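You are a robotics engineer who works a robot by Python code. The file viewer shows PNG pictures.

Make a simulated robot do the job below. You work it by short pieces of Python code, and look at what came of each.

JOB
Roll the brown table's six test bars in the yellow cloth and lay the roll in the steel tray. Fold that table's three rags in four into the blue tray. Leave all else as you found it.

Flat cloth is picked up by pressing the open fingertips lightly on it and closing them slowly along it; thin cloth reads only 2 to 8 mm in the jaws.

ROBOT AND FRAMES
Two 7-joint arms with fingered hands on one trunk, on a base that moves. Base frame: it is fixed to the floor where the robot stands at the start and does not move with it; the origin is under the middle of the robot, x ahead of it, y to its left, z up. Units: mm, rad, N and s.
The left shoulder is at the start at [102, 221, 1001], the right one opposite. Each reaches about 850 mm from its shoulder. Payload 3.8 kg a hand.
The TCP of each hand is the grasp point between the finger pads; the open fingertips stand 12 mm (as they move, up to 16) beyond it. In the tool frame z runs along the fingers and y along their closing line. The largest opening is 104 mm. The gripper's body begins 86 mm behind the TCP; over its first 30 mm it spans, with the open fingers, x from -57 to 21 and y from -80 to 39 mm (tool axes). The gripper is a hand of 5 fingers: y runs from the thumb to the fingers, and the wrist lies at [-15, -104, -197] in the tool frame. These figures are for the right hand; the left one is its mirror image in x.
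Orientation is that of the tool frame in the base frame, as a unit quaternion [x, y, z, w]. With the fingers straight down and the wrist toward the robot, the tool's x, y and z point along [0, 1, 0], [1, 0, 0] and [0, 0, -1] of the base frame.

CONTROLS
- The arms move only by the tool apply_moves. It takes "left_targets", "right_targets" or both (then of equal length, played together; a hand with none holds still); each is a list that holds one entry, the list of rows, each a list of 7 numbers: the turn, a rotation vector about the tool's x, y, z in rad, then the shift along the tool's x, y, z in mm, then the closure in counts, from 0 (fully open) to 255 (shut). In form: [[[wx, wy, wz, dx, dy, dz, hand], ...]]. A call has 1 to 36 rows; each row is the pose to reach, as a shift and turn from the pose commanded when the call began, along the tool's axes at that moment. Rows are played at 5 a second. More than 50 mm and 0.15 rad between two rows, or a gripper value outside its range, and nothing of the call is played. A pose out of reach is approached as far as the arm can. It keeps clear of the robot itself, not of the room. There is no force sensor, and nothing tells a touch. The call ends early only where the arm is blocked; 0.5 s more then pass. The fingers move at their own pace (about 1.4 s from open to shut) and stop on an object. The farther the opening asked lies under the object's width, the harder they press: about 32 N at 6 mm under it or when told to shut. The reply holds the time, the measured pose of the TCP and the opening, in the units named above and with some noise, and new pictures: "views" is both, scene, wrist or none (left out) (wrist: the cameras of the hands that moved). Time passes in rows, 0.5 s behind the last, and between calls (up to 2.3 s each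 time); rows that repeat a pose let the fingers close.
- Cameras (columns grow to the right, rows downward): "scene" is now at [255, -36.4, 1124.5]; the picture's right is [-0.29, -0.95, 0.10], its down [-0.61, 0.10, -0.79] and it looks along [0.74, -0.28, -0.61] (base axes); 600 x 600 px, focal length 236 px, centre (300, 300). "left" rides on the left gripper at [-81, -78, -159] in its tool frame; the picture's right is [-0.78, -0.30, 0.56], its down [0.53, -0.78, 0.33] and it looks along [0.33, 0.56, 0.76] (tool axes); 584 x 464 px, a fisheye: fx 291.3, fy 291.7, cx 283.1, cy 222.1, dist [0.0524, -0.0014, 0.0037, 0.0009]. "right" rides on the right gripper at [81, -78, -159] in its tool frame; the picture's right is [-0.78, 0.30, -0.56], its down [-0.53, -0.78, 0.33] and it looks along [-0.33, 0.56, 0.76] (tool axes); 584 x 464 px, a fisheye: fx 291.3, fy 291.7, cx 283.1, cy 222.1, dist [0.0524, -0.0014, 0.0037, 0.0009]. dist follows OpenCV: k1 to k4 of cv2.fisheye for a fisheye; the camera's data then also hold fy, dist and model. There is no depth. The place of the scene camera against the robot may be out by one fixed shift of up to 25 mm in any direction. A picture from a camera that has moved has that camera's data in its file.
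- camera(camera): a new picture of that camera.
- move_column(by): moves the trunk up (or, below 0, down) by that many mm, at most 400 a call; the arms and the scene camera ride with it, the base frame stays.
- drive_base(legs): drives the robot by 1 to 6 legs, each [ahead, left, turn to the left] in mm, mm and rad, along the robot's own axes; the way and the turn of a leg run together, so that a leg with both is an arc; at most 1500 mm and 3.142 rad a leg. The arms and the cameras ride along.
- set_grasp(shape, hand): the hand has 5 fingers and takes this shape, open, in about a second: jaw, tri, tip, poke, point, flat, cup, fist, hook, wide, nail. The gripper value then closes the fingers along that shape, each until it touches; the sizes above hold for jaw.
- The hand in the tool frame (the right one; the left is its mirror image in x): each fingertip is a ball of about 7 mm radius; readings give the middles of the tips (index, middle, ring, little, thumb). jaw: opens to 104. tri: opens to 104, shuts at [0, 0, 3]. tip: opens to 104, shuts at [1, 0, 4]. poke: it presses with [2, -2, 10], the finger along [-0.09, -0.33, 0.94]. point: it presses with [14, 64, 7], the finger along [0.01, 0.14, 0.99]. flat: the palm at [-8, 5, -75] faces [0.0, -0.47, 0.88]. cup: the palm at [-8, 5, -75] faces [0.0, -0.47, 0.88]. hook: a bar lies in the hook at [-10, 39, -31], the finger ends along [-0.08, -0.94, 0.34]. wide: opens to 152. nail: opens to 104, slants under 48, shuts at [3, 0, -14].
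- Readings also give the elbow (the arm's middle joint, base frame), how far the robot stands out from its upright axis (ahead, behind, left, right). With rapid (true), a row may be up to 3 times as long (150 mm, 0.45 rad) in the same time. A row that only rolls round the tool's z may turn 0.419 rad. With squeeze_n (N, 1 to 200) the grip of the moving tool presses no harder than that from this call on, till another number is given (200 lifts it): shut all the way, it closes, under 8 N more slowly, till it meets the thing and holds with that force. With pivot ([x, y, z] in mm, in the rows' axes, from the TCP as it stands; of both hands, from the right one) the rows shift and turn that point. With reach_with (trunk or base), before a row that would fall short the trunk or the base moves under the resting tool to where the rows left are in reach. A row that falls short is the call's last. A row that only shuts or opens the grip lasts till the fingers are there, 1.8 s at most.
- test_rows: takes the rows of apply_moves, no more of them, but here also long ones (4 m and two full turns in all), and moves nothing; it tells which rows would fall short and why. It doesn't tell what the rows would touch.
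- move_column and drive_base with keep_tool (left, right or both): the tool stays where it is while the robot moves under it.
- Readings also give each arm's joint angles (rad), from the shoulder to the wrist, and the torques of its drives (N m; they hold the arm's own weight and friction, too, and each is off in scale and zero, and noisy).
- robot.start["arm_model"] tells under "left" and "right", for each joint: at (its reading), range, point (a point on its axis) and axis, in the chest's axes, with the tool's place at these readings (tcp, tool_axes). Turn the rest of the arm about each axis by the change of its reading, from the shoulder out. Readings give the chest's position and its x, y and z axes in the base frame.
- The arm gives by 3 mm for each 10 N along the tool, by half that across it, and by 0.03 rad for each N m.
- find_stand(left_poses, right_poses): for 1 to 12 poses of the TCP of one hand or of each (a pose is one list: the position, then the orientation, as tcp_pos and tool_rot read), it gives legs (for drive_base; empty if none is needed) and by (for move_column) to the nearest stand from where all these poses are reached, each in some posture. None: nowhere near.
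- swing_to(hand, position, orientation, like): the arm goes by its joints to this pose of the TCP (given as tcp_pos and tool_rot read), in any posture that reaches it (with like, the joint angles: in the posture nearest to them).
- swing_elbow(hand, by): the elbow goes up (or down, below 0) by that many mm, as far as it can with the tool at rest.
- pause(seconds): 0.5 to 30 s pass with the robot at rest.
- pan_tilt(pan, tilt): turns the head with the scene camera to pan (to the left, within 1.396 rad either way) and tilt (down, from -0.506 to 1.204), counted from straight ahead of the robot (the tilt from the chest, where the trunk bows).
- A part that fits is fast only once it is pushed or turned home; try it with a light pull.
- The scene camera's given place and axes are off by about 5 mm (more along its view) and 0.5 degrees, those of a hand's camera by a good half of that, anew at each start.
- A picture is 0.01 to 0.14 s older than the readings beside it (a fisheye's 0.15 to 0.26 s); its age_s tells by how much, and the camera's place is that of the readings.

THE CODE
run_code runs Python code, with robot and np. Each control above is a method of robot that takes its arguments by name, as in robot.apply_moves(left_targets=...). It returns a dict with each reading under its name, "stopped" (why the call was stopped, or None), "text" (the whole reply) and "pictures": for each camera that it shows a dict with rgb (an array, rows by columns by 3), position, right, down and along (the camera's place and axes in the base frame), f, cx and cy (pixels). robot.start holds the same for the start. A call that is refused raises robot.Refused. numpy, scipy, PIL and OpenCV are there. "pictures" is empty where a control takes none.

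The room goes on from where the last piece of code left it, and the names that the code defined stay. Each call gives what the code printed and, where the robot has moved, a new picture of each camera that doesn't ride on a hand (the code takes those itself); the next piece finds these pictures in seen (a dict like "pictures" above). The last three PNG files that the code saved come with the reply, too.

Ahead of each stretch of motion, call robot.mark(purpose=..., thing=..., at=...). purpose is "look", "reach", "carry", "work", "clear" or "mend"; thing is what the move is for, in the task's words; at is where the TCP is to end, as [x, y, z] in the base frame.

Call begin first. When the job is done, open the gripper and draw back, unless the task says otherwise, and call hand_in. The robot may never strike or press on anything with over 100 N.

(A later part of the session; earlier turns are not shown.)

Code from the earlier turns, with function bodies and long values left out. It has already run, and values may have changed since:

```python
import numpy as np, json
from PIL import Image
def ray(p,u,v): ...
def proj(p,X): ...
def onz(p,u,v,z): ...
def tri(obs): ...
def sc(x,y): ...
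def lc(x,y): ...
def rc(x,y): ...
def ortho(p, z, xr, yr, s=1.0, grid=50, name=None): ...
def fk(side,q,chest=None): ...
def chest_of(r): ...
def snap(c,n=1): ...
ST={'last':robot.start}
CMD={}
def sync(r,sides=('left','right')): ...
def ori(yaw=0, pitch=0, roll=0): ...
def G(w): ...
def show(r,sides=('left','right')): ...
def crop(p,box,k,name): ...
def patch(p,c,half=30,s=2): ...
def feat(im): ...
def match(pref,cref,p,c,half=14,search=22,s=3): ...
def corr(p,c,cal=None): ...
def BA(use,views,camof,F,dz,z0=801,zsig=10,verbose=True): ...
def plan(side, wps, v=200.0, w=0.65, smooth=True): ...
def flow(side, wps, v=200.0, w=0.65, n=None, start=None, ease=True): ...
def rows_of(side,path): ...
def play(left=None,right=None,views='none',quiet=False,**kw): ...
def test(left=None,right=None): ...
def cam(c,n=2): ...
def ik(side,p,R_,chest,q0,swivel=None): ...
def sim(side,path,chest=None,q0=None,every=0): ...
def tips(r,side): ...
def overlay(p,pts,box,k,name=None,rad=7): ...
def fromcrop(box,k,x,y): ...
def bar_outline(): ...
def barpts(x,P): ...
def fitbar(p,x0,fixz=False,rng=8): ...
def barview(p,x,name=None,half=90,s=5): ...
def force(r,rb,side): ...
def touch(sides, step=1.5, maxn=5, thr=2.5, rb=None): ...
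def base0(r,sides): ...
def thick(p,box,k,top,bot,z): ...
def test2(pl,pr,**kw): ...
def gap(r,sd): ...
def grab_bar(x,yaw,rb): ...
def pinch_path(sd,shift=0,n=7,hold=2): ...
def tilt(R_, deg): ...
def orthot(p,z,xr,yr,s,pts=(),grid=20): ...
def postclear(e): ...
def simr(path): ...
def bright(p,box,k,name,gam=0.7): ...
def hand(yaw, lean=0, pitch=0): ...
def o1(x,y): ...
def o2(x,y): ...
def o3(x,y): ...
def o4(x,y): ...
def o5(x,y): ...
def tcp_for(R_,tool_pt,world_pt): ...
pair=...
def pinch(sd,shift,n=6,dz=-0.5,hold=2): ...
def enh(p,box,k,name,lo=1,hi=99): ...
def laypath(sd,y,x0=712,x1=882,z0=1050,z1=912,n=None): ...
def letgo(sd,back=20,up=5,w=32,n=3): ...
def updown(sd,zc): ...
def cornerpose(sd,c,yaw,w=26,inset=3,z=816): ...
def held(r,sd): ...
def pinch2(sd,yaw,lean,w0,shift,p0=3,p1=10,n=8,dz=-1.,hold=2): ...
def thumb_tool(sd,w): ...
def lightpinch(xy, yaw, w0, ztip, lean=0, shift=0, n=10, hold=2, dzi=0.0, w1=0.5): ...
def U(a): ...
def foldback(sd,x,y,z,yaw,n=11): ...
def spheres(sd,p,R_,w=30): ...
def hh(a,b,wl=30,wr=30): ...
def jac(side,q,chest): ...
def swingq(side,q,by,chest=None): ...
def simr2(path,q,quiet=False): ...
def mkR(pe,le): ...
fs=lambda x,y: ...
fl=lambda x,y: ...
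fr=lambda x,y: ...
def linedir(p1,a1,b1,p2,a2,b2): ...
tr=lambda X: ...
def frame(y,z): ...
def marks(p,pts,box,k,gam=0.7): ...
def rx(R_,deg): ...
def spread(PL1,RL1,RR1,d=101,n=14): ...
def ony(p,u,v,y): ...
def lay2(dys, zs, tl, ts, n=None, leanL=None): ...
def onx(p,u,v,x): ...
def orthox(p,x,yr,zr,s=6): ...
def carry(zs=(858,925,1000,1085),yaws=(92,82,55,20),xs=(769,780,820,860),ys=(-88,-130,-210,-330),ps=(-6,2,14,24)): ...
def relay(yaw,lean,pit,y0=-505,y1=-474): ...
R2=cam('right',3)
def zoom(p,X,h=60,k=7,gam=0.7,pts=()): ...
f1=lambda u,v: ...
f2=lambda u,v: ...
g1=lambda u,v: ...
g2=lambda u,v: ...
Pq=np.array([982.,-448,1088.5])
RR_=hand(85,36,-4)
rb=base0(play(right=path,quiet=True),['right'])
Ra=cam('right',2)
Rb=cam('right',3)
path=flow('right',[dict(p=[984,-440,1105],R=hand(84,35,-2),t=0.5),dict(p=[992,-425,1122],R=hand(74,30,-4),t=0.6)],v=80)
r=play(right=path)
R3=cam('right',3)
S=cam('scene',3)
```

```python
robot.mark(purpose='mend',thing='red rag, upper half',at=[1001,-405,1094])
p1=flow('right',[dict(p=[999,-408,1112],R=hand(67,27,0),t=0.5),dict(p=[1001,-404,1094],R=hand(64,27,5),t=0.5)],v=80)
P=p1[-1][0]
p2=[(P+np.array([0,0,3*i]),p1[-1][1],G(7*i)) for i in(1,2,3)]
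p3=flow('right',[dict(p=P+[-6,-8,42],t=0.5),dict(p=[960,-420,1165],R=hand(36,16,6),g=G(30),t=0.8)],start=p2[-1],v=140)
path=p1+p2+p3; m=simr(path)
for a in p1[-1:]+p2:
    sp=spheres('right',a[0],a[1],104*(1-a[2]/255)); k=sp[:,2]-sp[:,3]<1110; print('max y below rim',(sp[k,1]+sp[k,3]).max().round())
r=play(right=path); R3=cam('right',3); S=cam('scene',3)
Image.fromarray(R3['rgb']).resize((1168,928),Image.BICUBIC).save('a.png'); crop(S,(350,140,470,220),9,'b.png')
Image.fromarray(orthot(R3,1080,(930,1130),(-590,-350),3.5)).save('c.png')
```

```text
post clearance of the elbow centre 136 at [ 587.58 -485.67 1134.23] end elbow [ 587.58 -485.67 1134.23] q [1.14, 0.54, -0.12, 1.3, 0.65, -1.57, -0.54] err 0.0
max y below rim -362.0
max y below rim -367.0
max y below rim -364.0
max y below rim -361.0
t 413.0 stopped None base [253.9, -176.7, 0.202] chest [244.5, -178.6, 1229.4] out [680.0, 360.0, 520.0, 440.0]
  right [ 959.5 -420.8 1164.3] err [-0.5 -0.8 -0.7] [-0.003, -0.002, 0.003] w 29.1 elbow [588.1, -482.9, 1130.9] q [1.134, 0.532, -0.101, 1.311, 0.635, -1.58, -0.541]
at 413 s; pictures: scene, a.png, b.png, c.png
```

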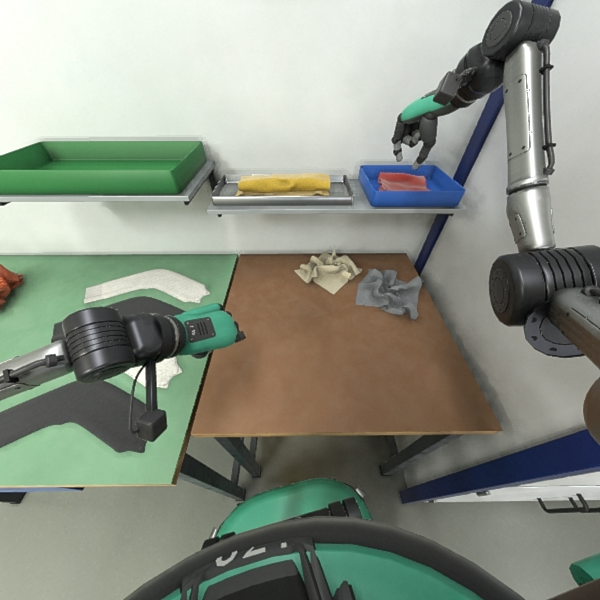

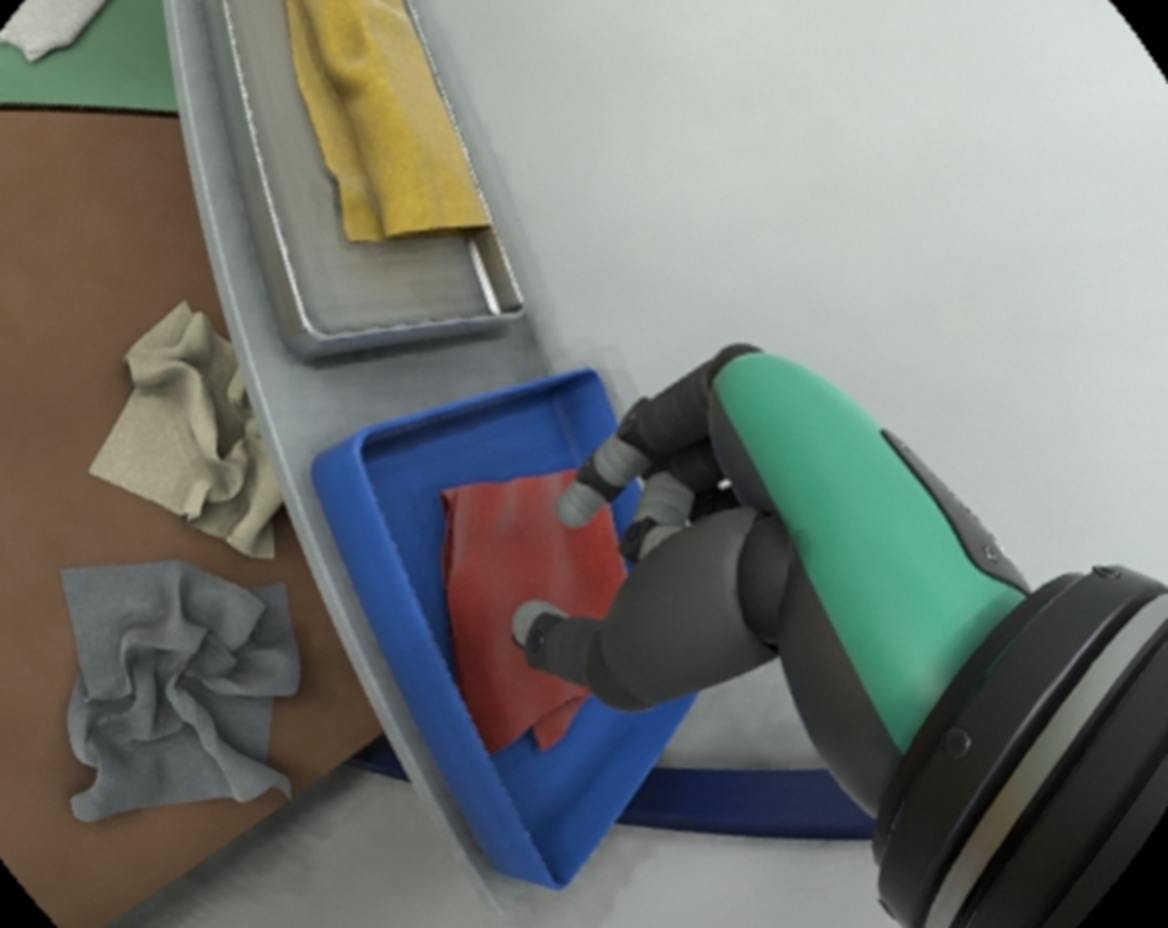

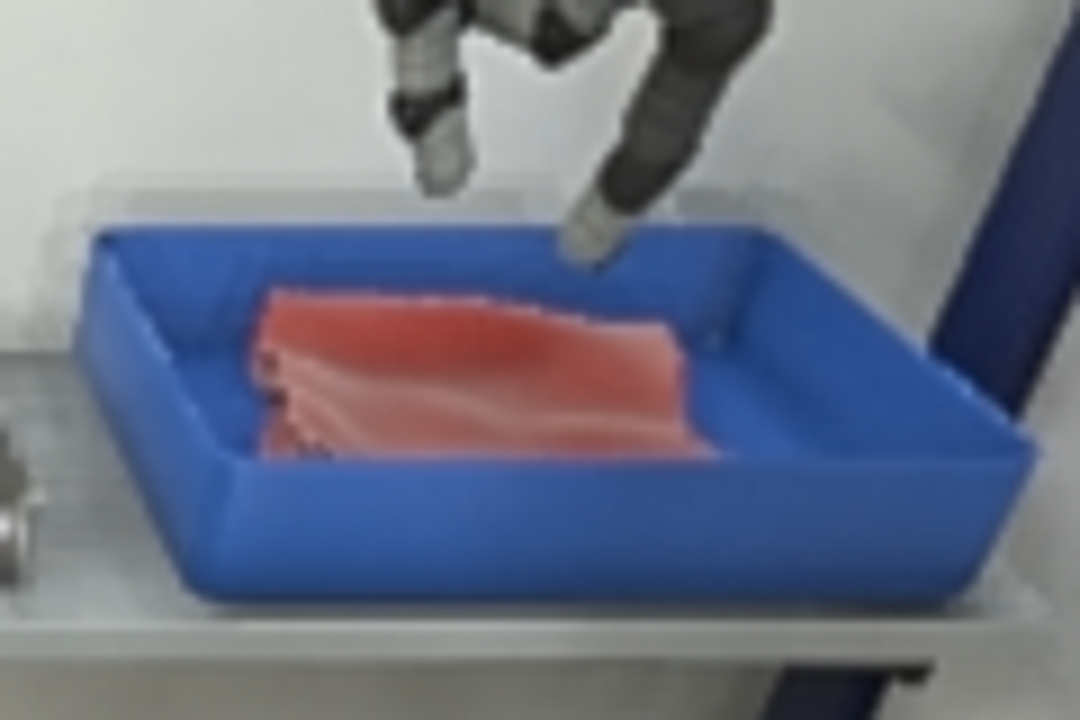

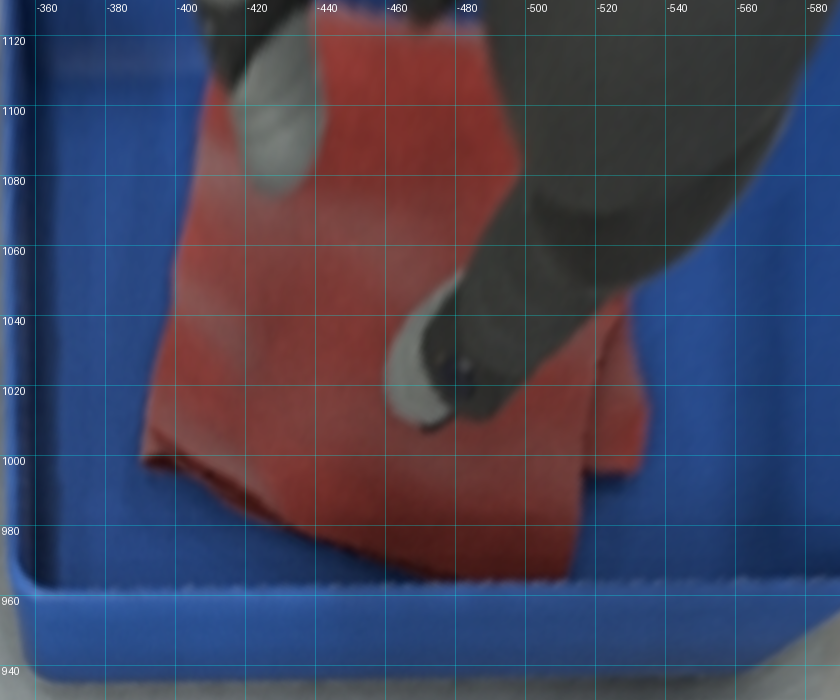

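```python
Lp=cam('left',3)
Image.fromarray(np.hstack([orthot(q,802,(780,1120),(-600,-130),1.9) for q in(S,R3)])).save('a.png')
Image.fromarray(np.hstack([orthot(q,802,(870,1120),(-430,-140),3.2) for q in(R2,R3)])).save('b.png')
Image.fromarray(np.hstack([zoom(q,[1000,-290,805],h,k) for q,h,k in ((S,45,10),(R2,75,6))])).save('c.png')
```

```text
(284, 229, 374, 319)
(46, 82, 196, 232)
at 413 s; pictures: a.png, b.png, c.png
```

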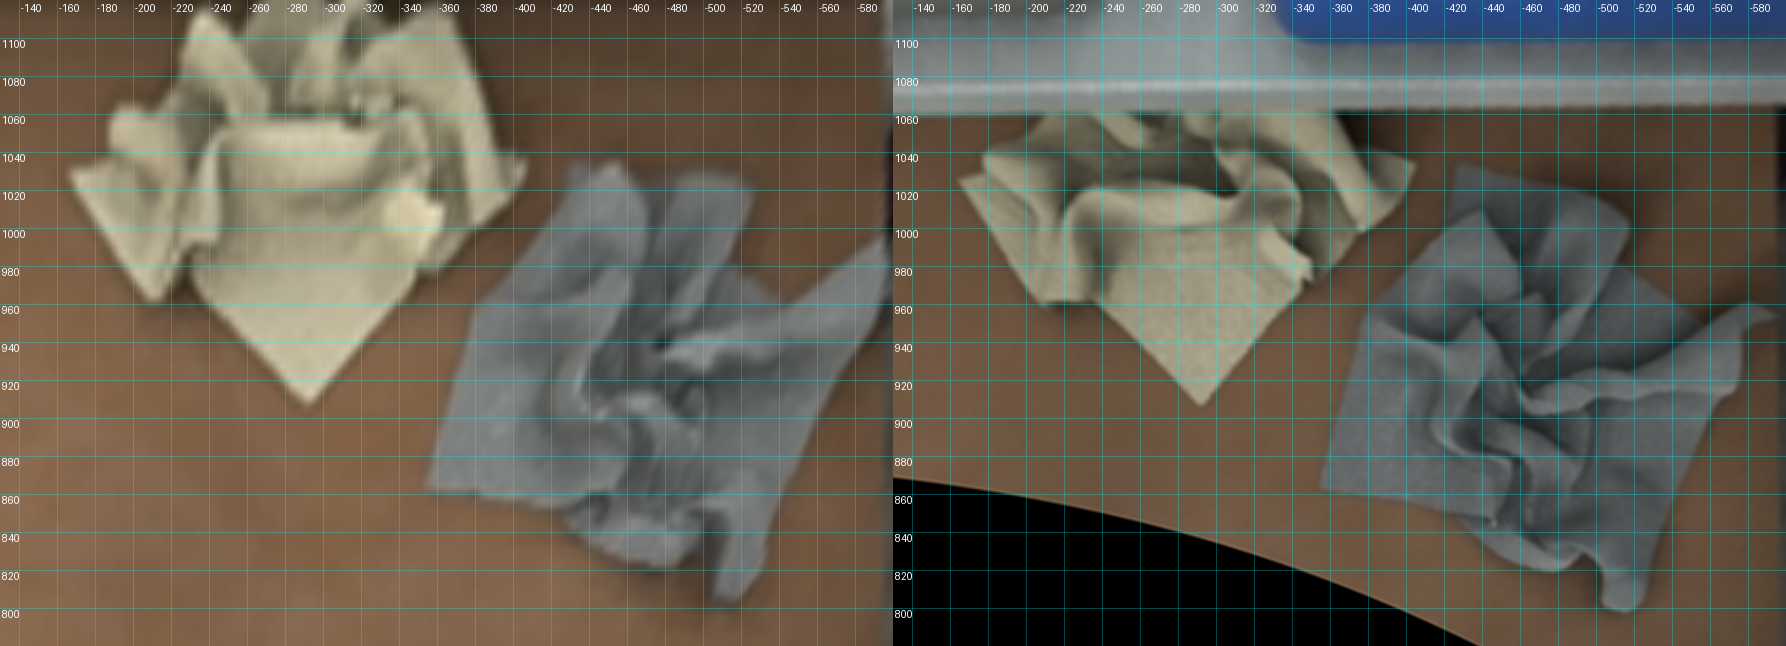

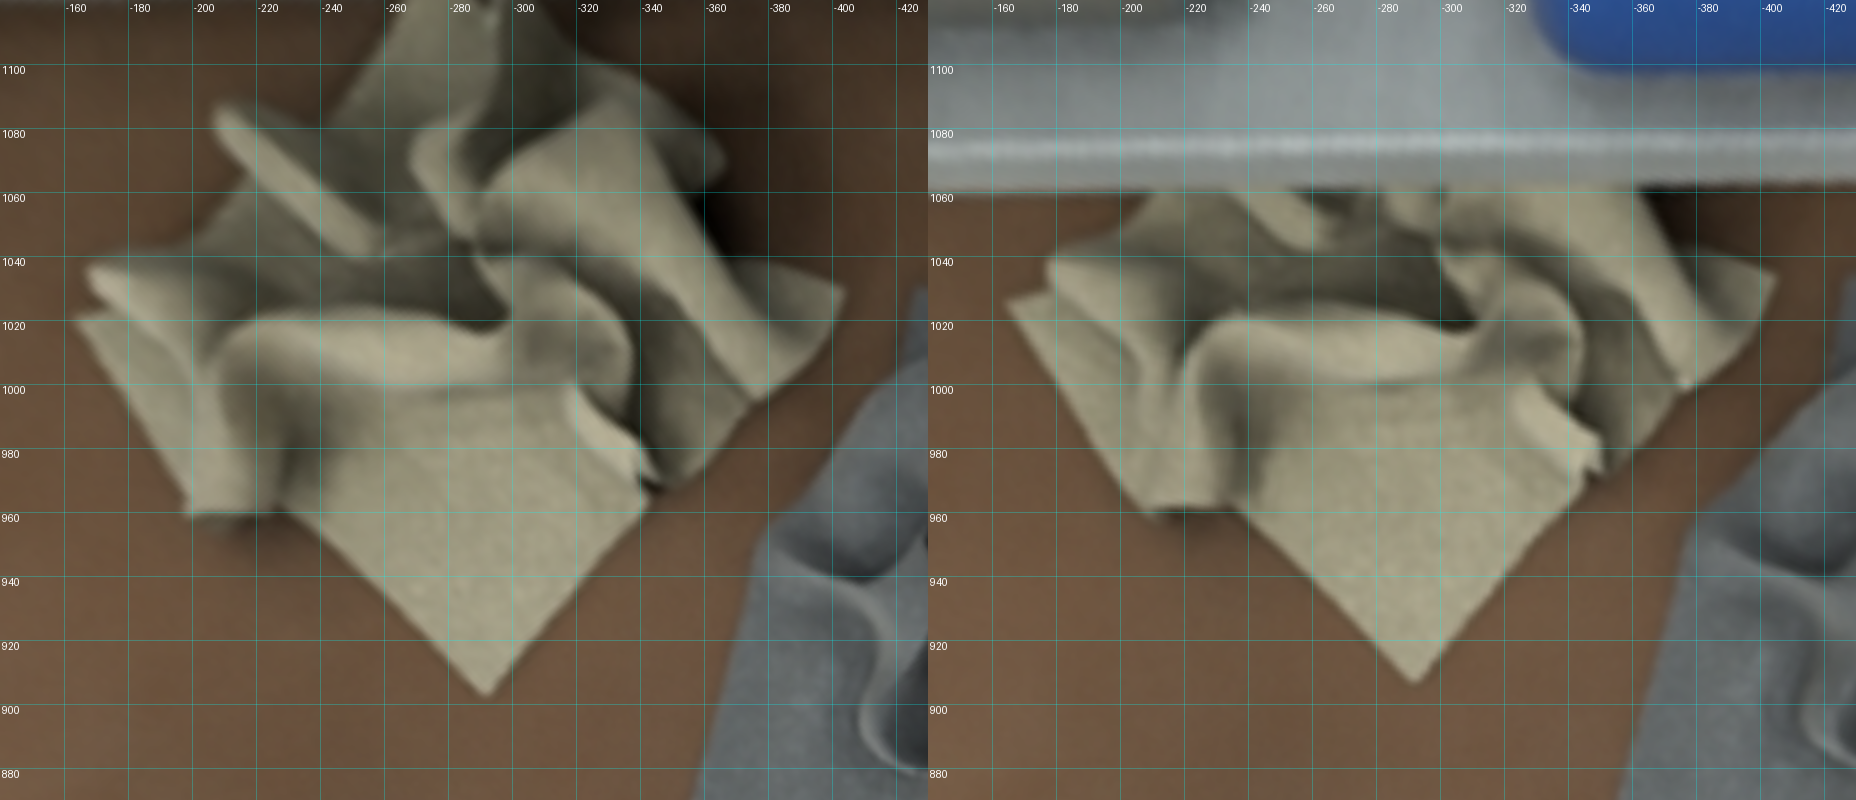

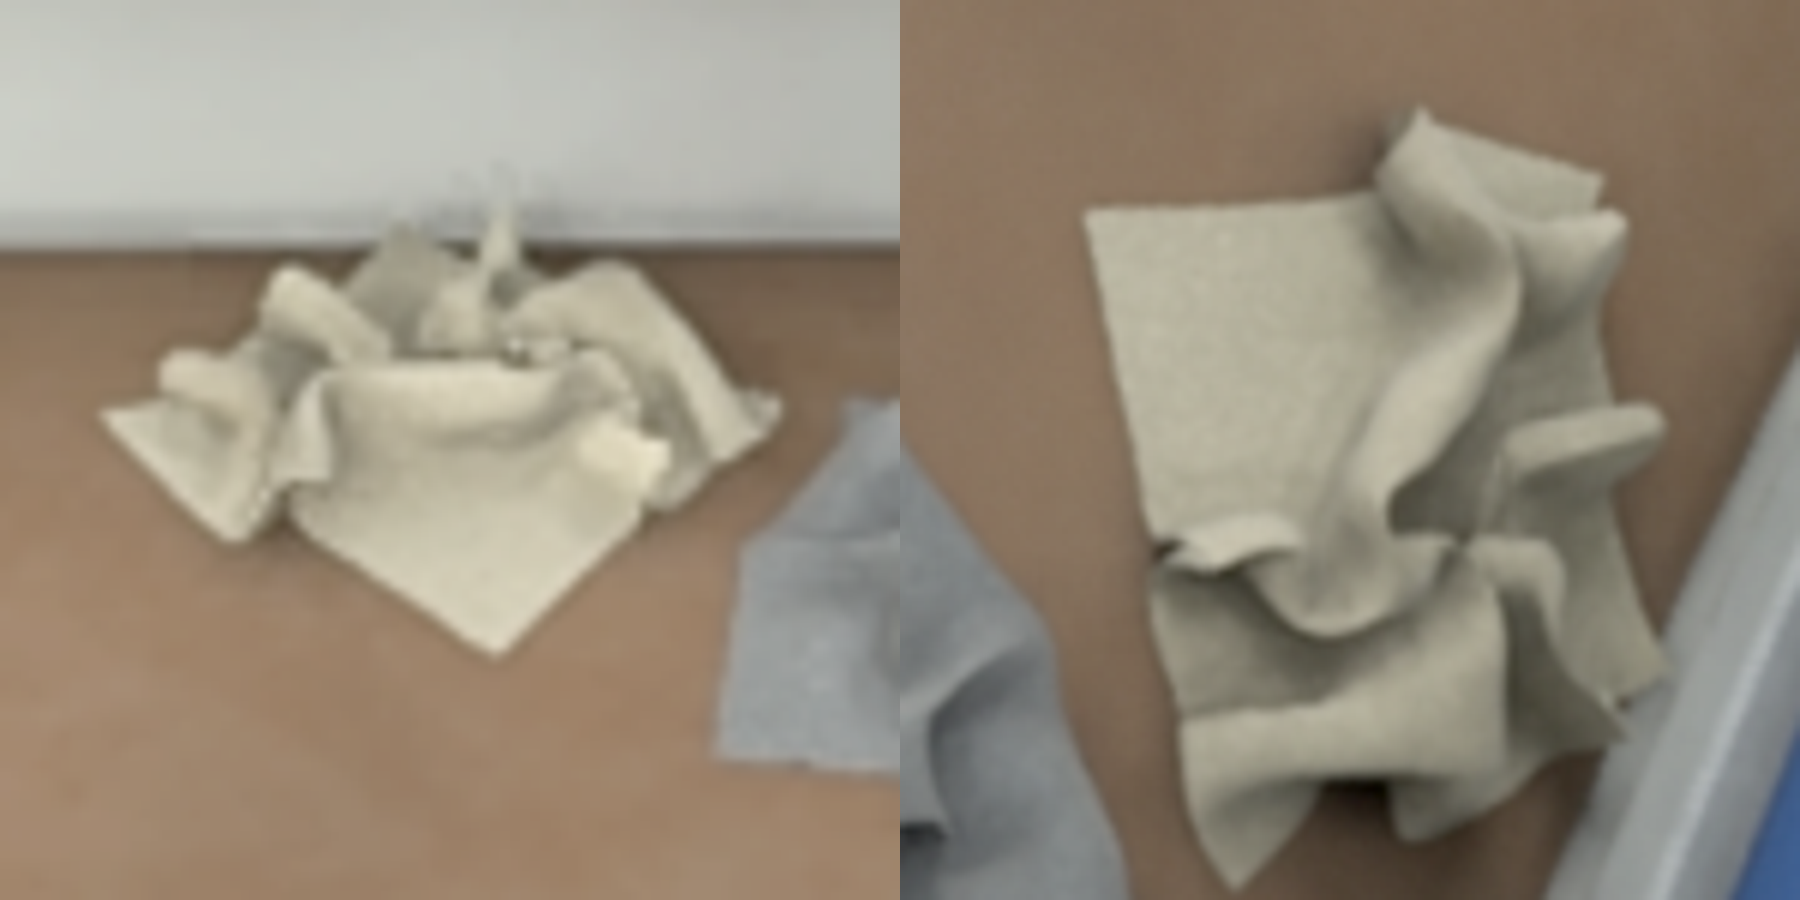

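```python
K1=np.array([906.,-291.,0]); 
Pc=K1+34*U(45)+10*U(-45); Pc[2]=808
def shelfclear(sd,path,w=36):
    m=1e9
    for p,R_,g in path:
        sp=spheres(sd,p,R_,w)
        dx=np.maximum(0,922-sp[:,0]); dz=np.maximum(0,np.maximum(1046-sp[:,2],sp[:,2]-1110))
        m=min(m,(np.hypot(dx,dz)-sp[:,3]).min())
    return round(m)
w=[dict(p=[885,-400,1150],R=hand(36,14,8),t=0.5),dict(p=[850,-345,1010],R=hand(40,14,10),t=0.6),dict(p=[880,-300,895],R=hand(44,14,8),g=G(36),t=0.6),dict(p=Pc+[-6,0,36],R=hand(45,14,3),t=0.6)]
path=flow('right',w,v=240); m=simr(path); print(len(path),shelfclear('right',path[1:]),shelfclear('right',[(Pc,hand(45,14,2),0)]))
print(robot.test_rows(right_targets=[rows_of('right',path+[(Pc,hand(45,14,2),G(36))])])['text'][:60])
```

```text
post clearance of the elbow centre 122 at [ 538.9  -500.21 1057.81] end elbow [ 512.23 -422.03 1001.73] q [0.62, 0.27, -0.21, 1.24, 0.49, -1.03, -0.6] err 0.0
14 21 50
every row is in reach
right fingertips at the last pose, as
at 413 s; pictures: scene
```

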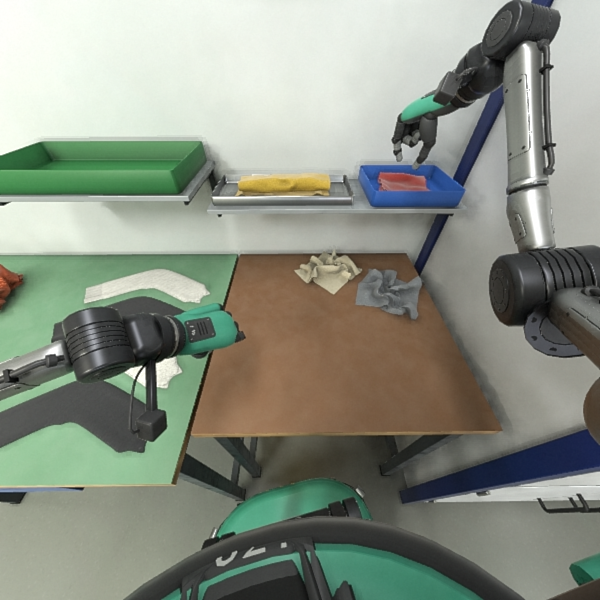

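```python
w=[dict(p=[880,-375,1155],R=hand(34,14,8),t=0.5),dict(p=[842,-315,1015],R=hand(39,14,10),t=0.6),dict(p=[878,-285,895],R=hand(44,14,8),g=G(36),t=0.6),dict(p=Pc+[-4,0,30],R=hand(45,14,3),t=0.6)]
path=flow('right',w,v=240); m=simr(path); print(shelfclear('right',path[1:]))
robot.mark(purpose='reach',thing='cream rag, near corner',at=Pc.tolist())
r=play(right=path); rb=base0(r,['right']); Rp=cam('right',3)
Rc=hand(45,14,2); T=[Pc+Rc.apply([1,25,3]),Pc+Rc.apply([0,-25,2])]
Image.fromarray(orthot(Rp,802,(880,1060),(-380,-150),4,pts=T)).save('a.png')
Image.fromarray(Rp['rgb']).resize((1168,928),Image.BICUBIC).save('b.png')
```

```text
post clearance of the elbow centre 132 at [ 566.39 -489.99 1091.22] end elbow [ 514.67 -426.17 1004.44] q [0.63, 0.29, -0.24, 1.21, 0.52, -1.0, -0.58] err 0.0
28
t 416.4 stopped None base [253.9, -176.7, 0.202] chest [244.2, -178.6, 1229.7] out [690.0, 360.0, 520.0, 360.0]
  right [ 934.  -274.3  837.3] err [ 0.89 -0.27 -0.7 ] [-0.003, -0.004, -0.001] w 35.7 elbow [514.8, -428.1, 1005.1] q [0.632, 0.291, -0.253, 1.213, 0.525, -0.993, -0.585]
at 416 s; pictures: scene, a.png, b.png
```

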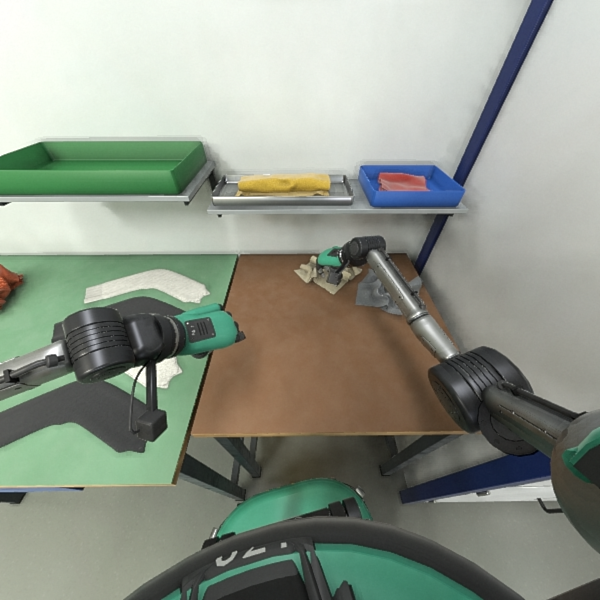

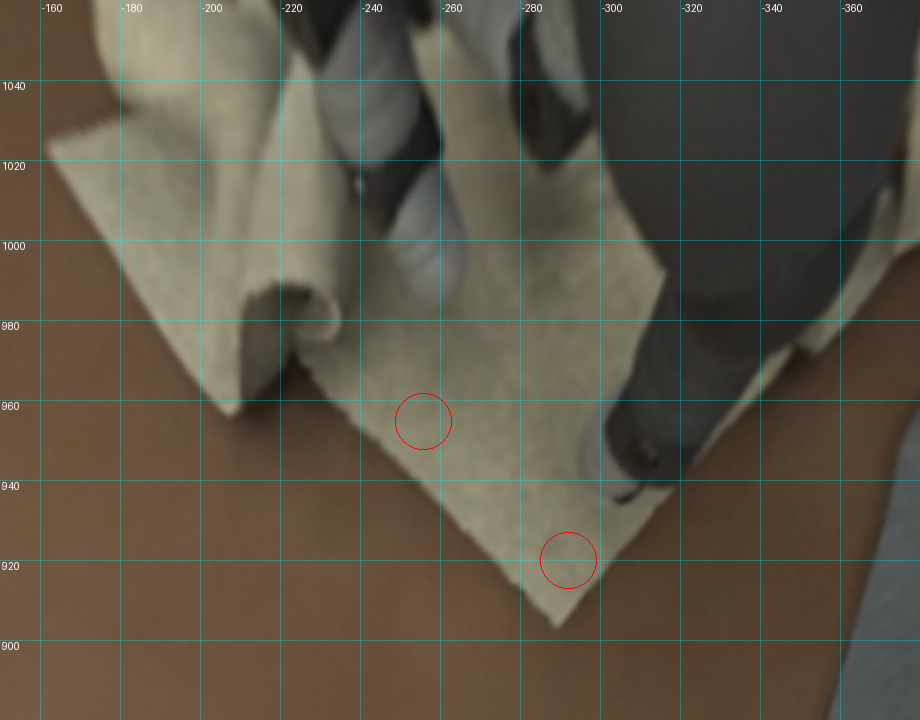

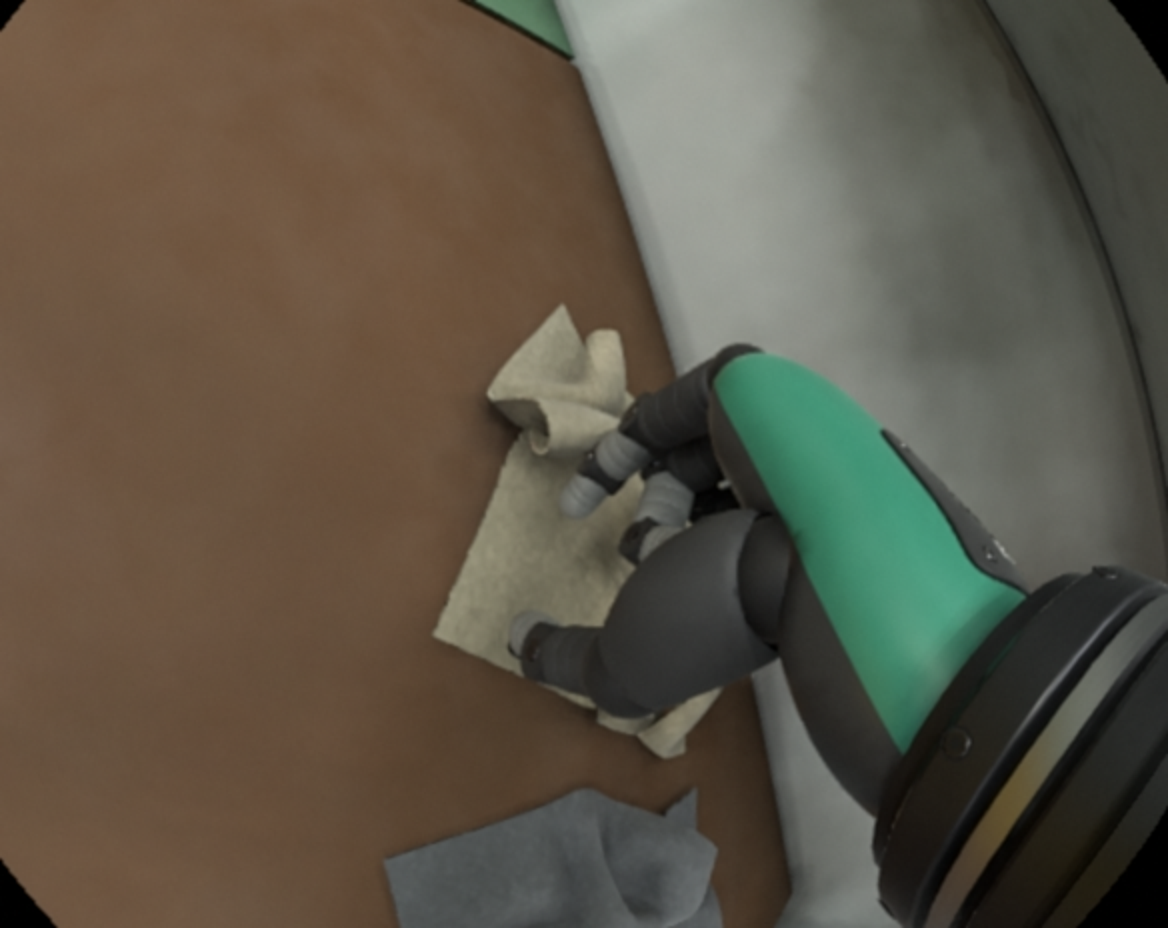

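```python
Pc=np.array([934.,-272.,810.])
r=play(right=flow('right',[dict(p=Pc+[0,0,8],R=hand(44,14,2),t=0.5),dict(p=Pc,t=0.4)],v=80),quiet=True)
res=touch('right',step=1.3,maxn=4,thr=3.5,rb=rb); print(res)
r=play(right=pinch2('right',44,14,36,0,p0=2,p1=4.5,n=8,dz=-1,hold=2),squeeze_n=12); print(held(r,'right'),force(r,rb,'right'))
Rp=cam('right',3); enh(Rp,(190,150,390,380),4,'a.png')
```

```text
right z 810.0 F 1.5 +- 0.5 give 0.1 -> 1.4
   right z 808.7 F 1.7 +- 0.5 give 1.3 -> 2.1
   right z 807.4 F 3.7 +- 0.5 give 2.3 -> 4.3
{'right': np.float64(808.6927524290752)}
t 420.7 stopped None base [253.9, -176.8, 0.202] chest [243.9, -178.5, 1229.7] out [680.0, 360.0, 520.0, 360.0]
  right [ 934.8 -273.3  806.3] err [ 0.8 -1.3 -0.1] [0.003, -0.001, 0.004] w 9.1 elbow [511.2, -422.8, 1001.0] q [0.616, 0.272, -0.255, 1.136, 0.525, -0.894, -0.602]
11.0 (2.7273102650420826, 0.5184924160636994)
at 421 s; pictures: scene, a.png
```

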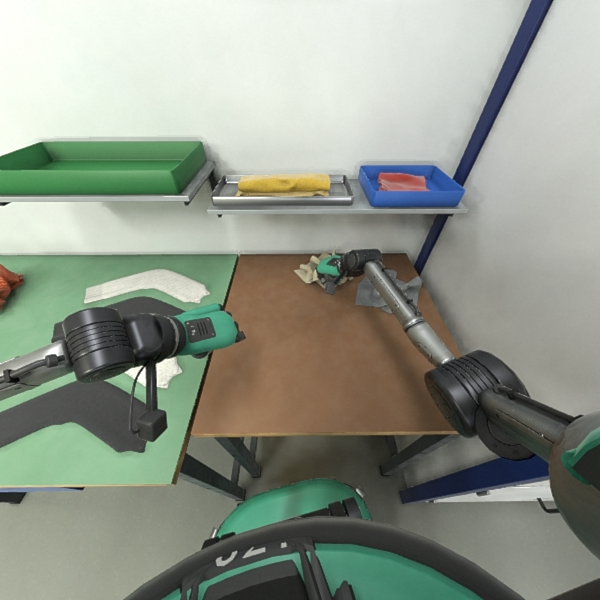

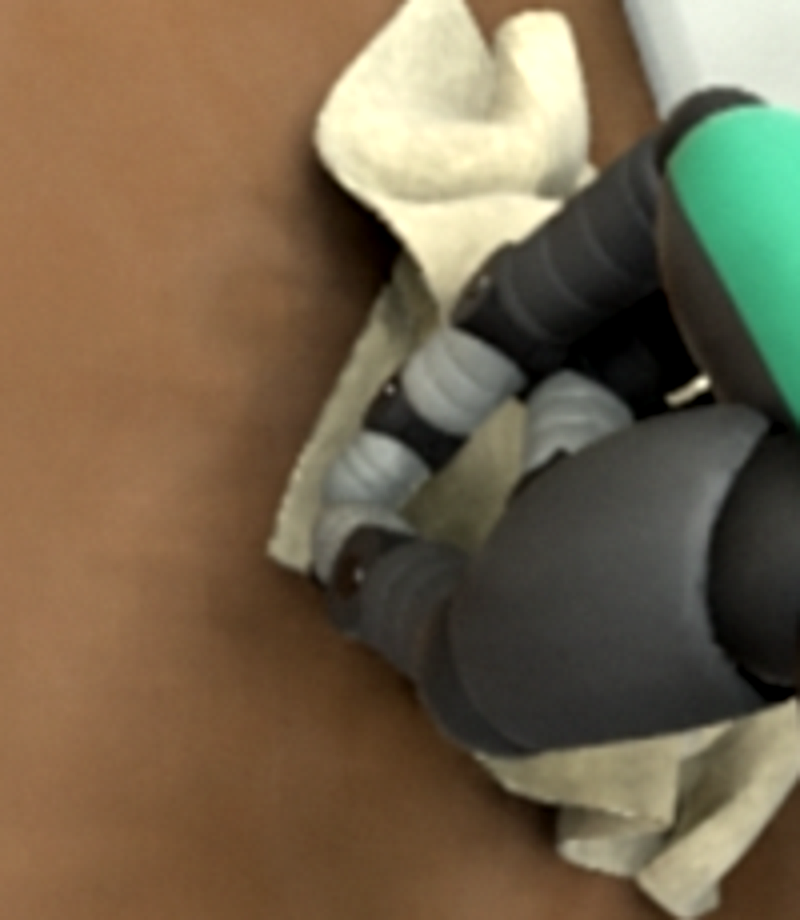

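```python
robot.mark(purpose='work',thing='cream rag, draw it out',at=[700,-190,807])
path=flow('right',[dict(p=[880,-258,806.6],R=hand(38,12,4.5),t=0.7),dict(p=[815,-235,806.8],R=hand(26,9,4.5),t=0.7)],v=100); simr(path)
r=play(right=path); print(held(r,'right'))
Rp=cam('right',3); S=cam('scene',3); Lp=cam('left',3)
Image.fromarray(np.hstack([orthot(q,802,(760,1100),(-440,-120),2.5) for q in(Rp,S)])).save('a.png')
```

```text
post clearance of the elbow centre 193 at [ 470.64 -429.05  975.  ] end elbow [ 406.17 -412.11  945.88] q [0.22, 0.16, -0.23, 1.7, 0.06, -1.08, -0.04] err 0.0
t 422.6 stopped None base [253.9, -176.7, 0.202] chest [243.6, -178.3, 1230.0] out [580.0, 360.0, 520.0, 340.0]
  right [ 816.1 -236.4  807.7] err [ 1.1 -1.4  0.9] [-0.006, -0.005, 0.0] w 5.9 elbow [410.1, -422.0, 947.9] q [0.225, 0.201, -0.262, 1.702, 0.075, -1.073, -0.003]
8.7
at 423 s; pictures: scene, a.png
```

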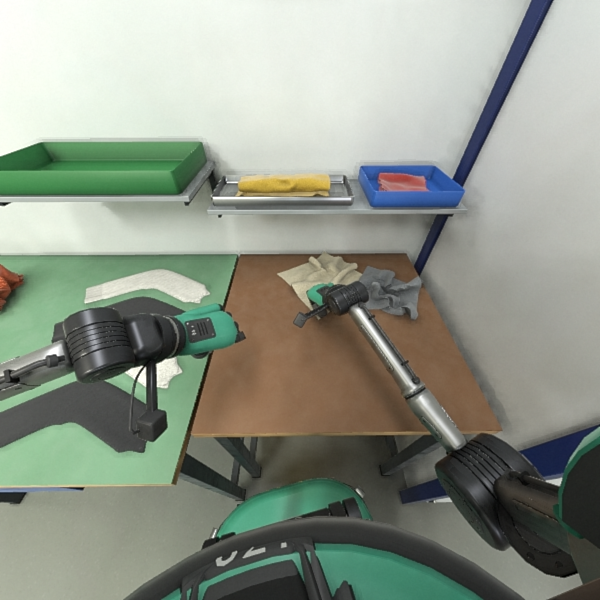

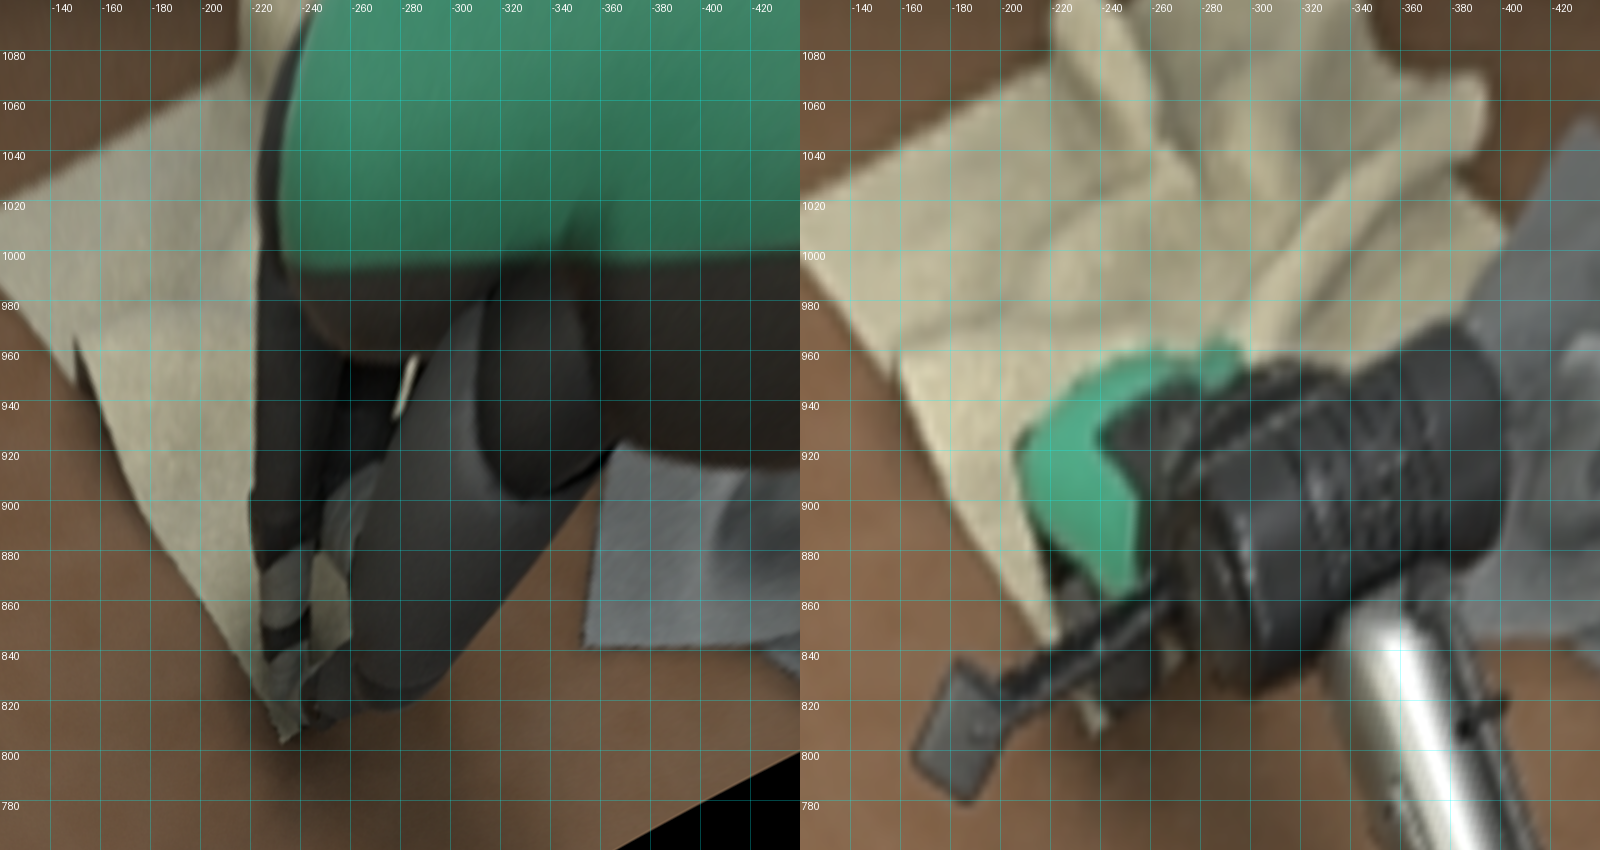

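```python
path=flow('right',[dict(p=[750,-226,807.2],R=hand(22,4,4.5),t=0.7),dict(p=[676,-220,807.4],R=hand(18,0,4.5),t=0.8)],v=100); m=simr(path); print([hh(CMD['left'],b,36,1)[0] for b in path])
robot.mark(purpose='work',thing='cream rag, draw it out',at=[676,-220,807])
r=play(right=path); print(held(r,'right'))
Rp=cam('right',3); S=cam('scene',3); Lp=cam('left',3)
Image.fromarray(np.hstack([orthot(q,802,(640,1060),(-460,-60),2.2) for q in(Lp,S)])).save('a.png')
pair(Lp,Rp,'b.png',bl=(84,0,584,464),br=(40,0,540,464),k=2)
```

```text
post clearance of the elbow centre 203 at [ 395.42 -422.17  944.59] end elbow [ 283.5  -429.44  940.43] q [-0.21, 0.14, -0.27, 2.13, -0.09, -1.12, 0.22] err 0.0
[58, 53, 51, 52, 56, 62, 68, 76]
t 424.6 stopped None base [253.9, -176.8, 0.202] chest [243.6, -178.4, 1229.4] out [440.0, 360.0, 520.0, 340.0]
  right [ 677.4 -220.4  808.7] err [ 1.4 -0.4  1.3] [-0.008, -0.006, -0.002] w 5.9 elbow [294.0, -447.1, 942.2] q [-0.187, 0.209, -0.307, 2.135, -0.082, -1.124, 0.286]
8.8
at 425 s; pictures: scene, a.png, b.png
```

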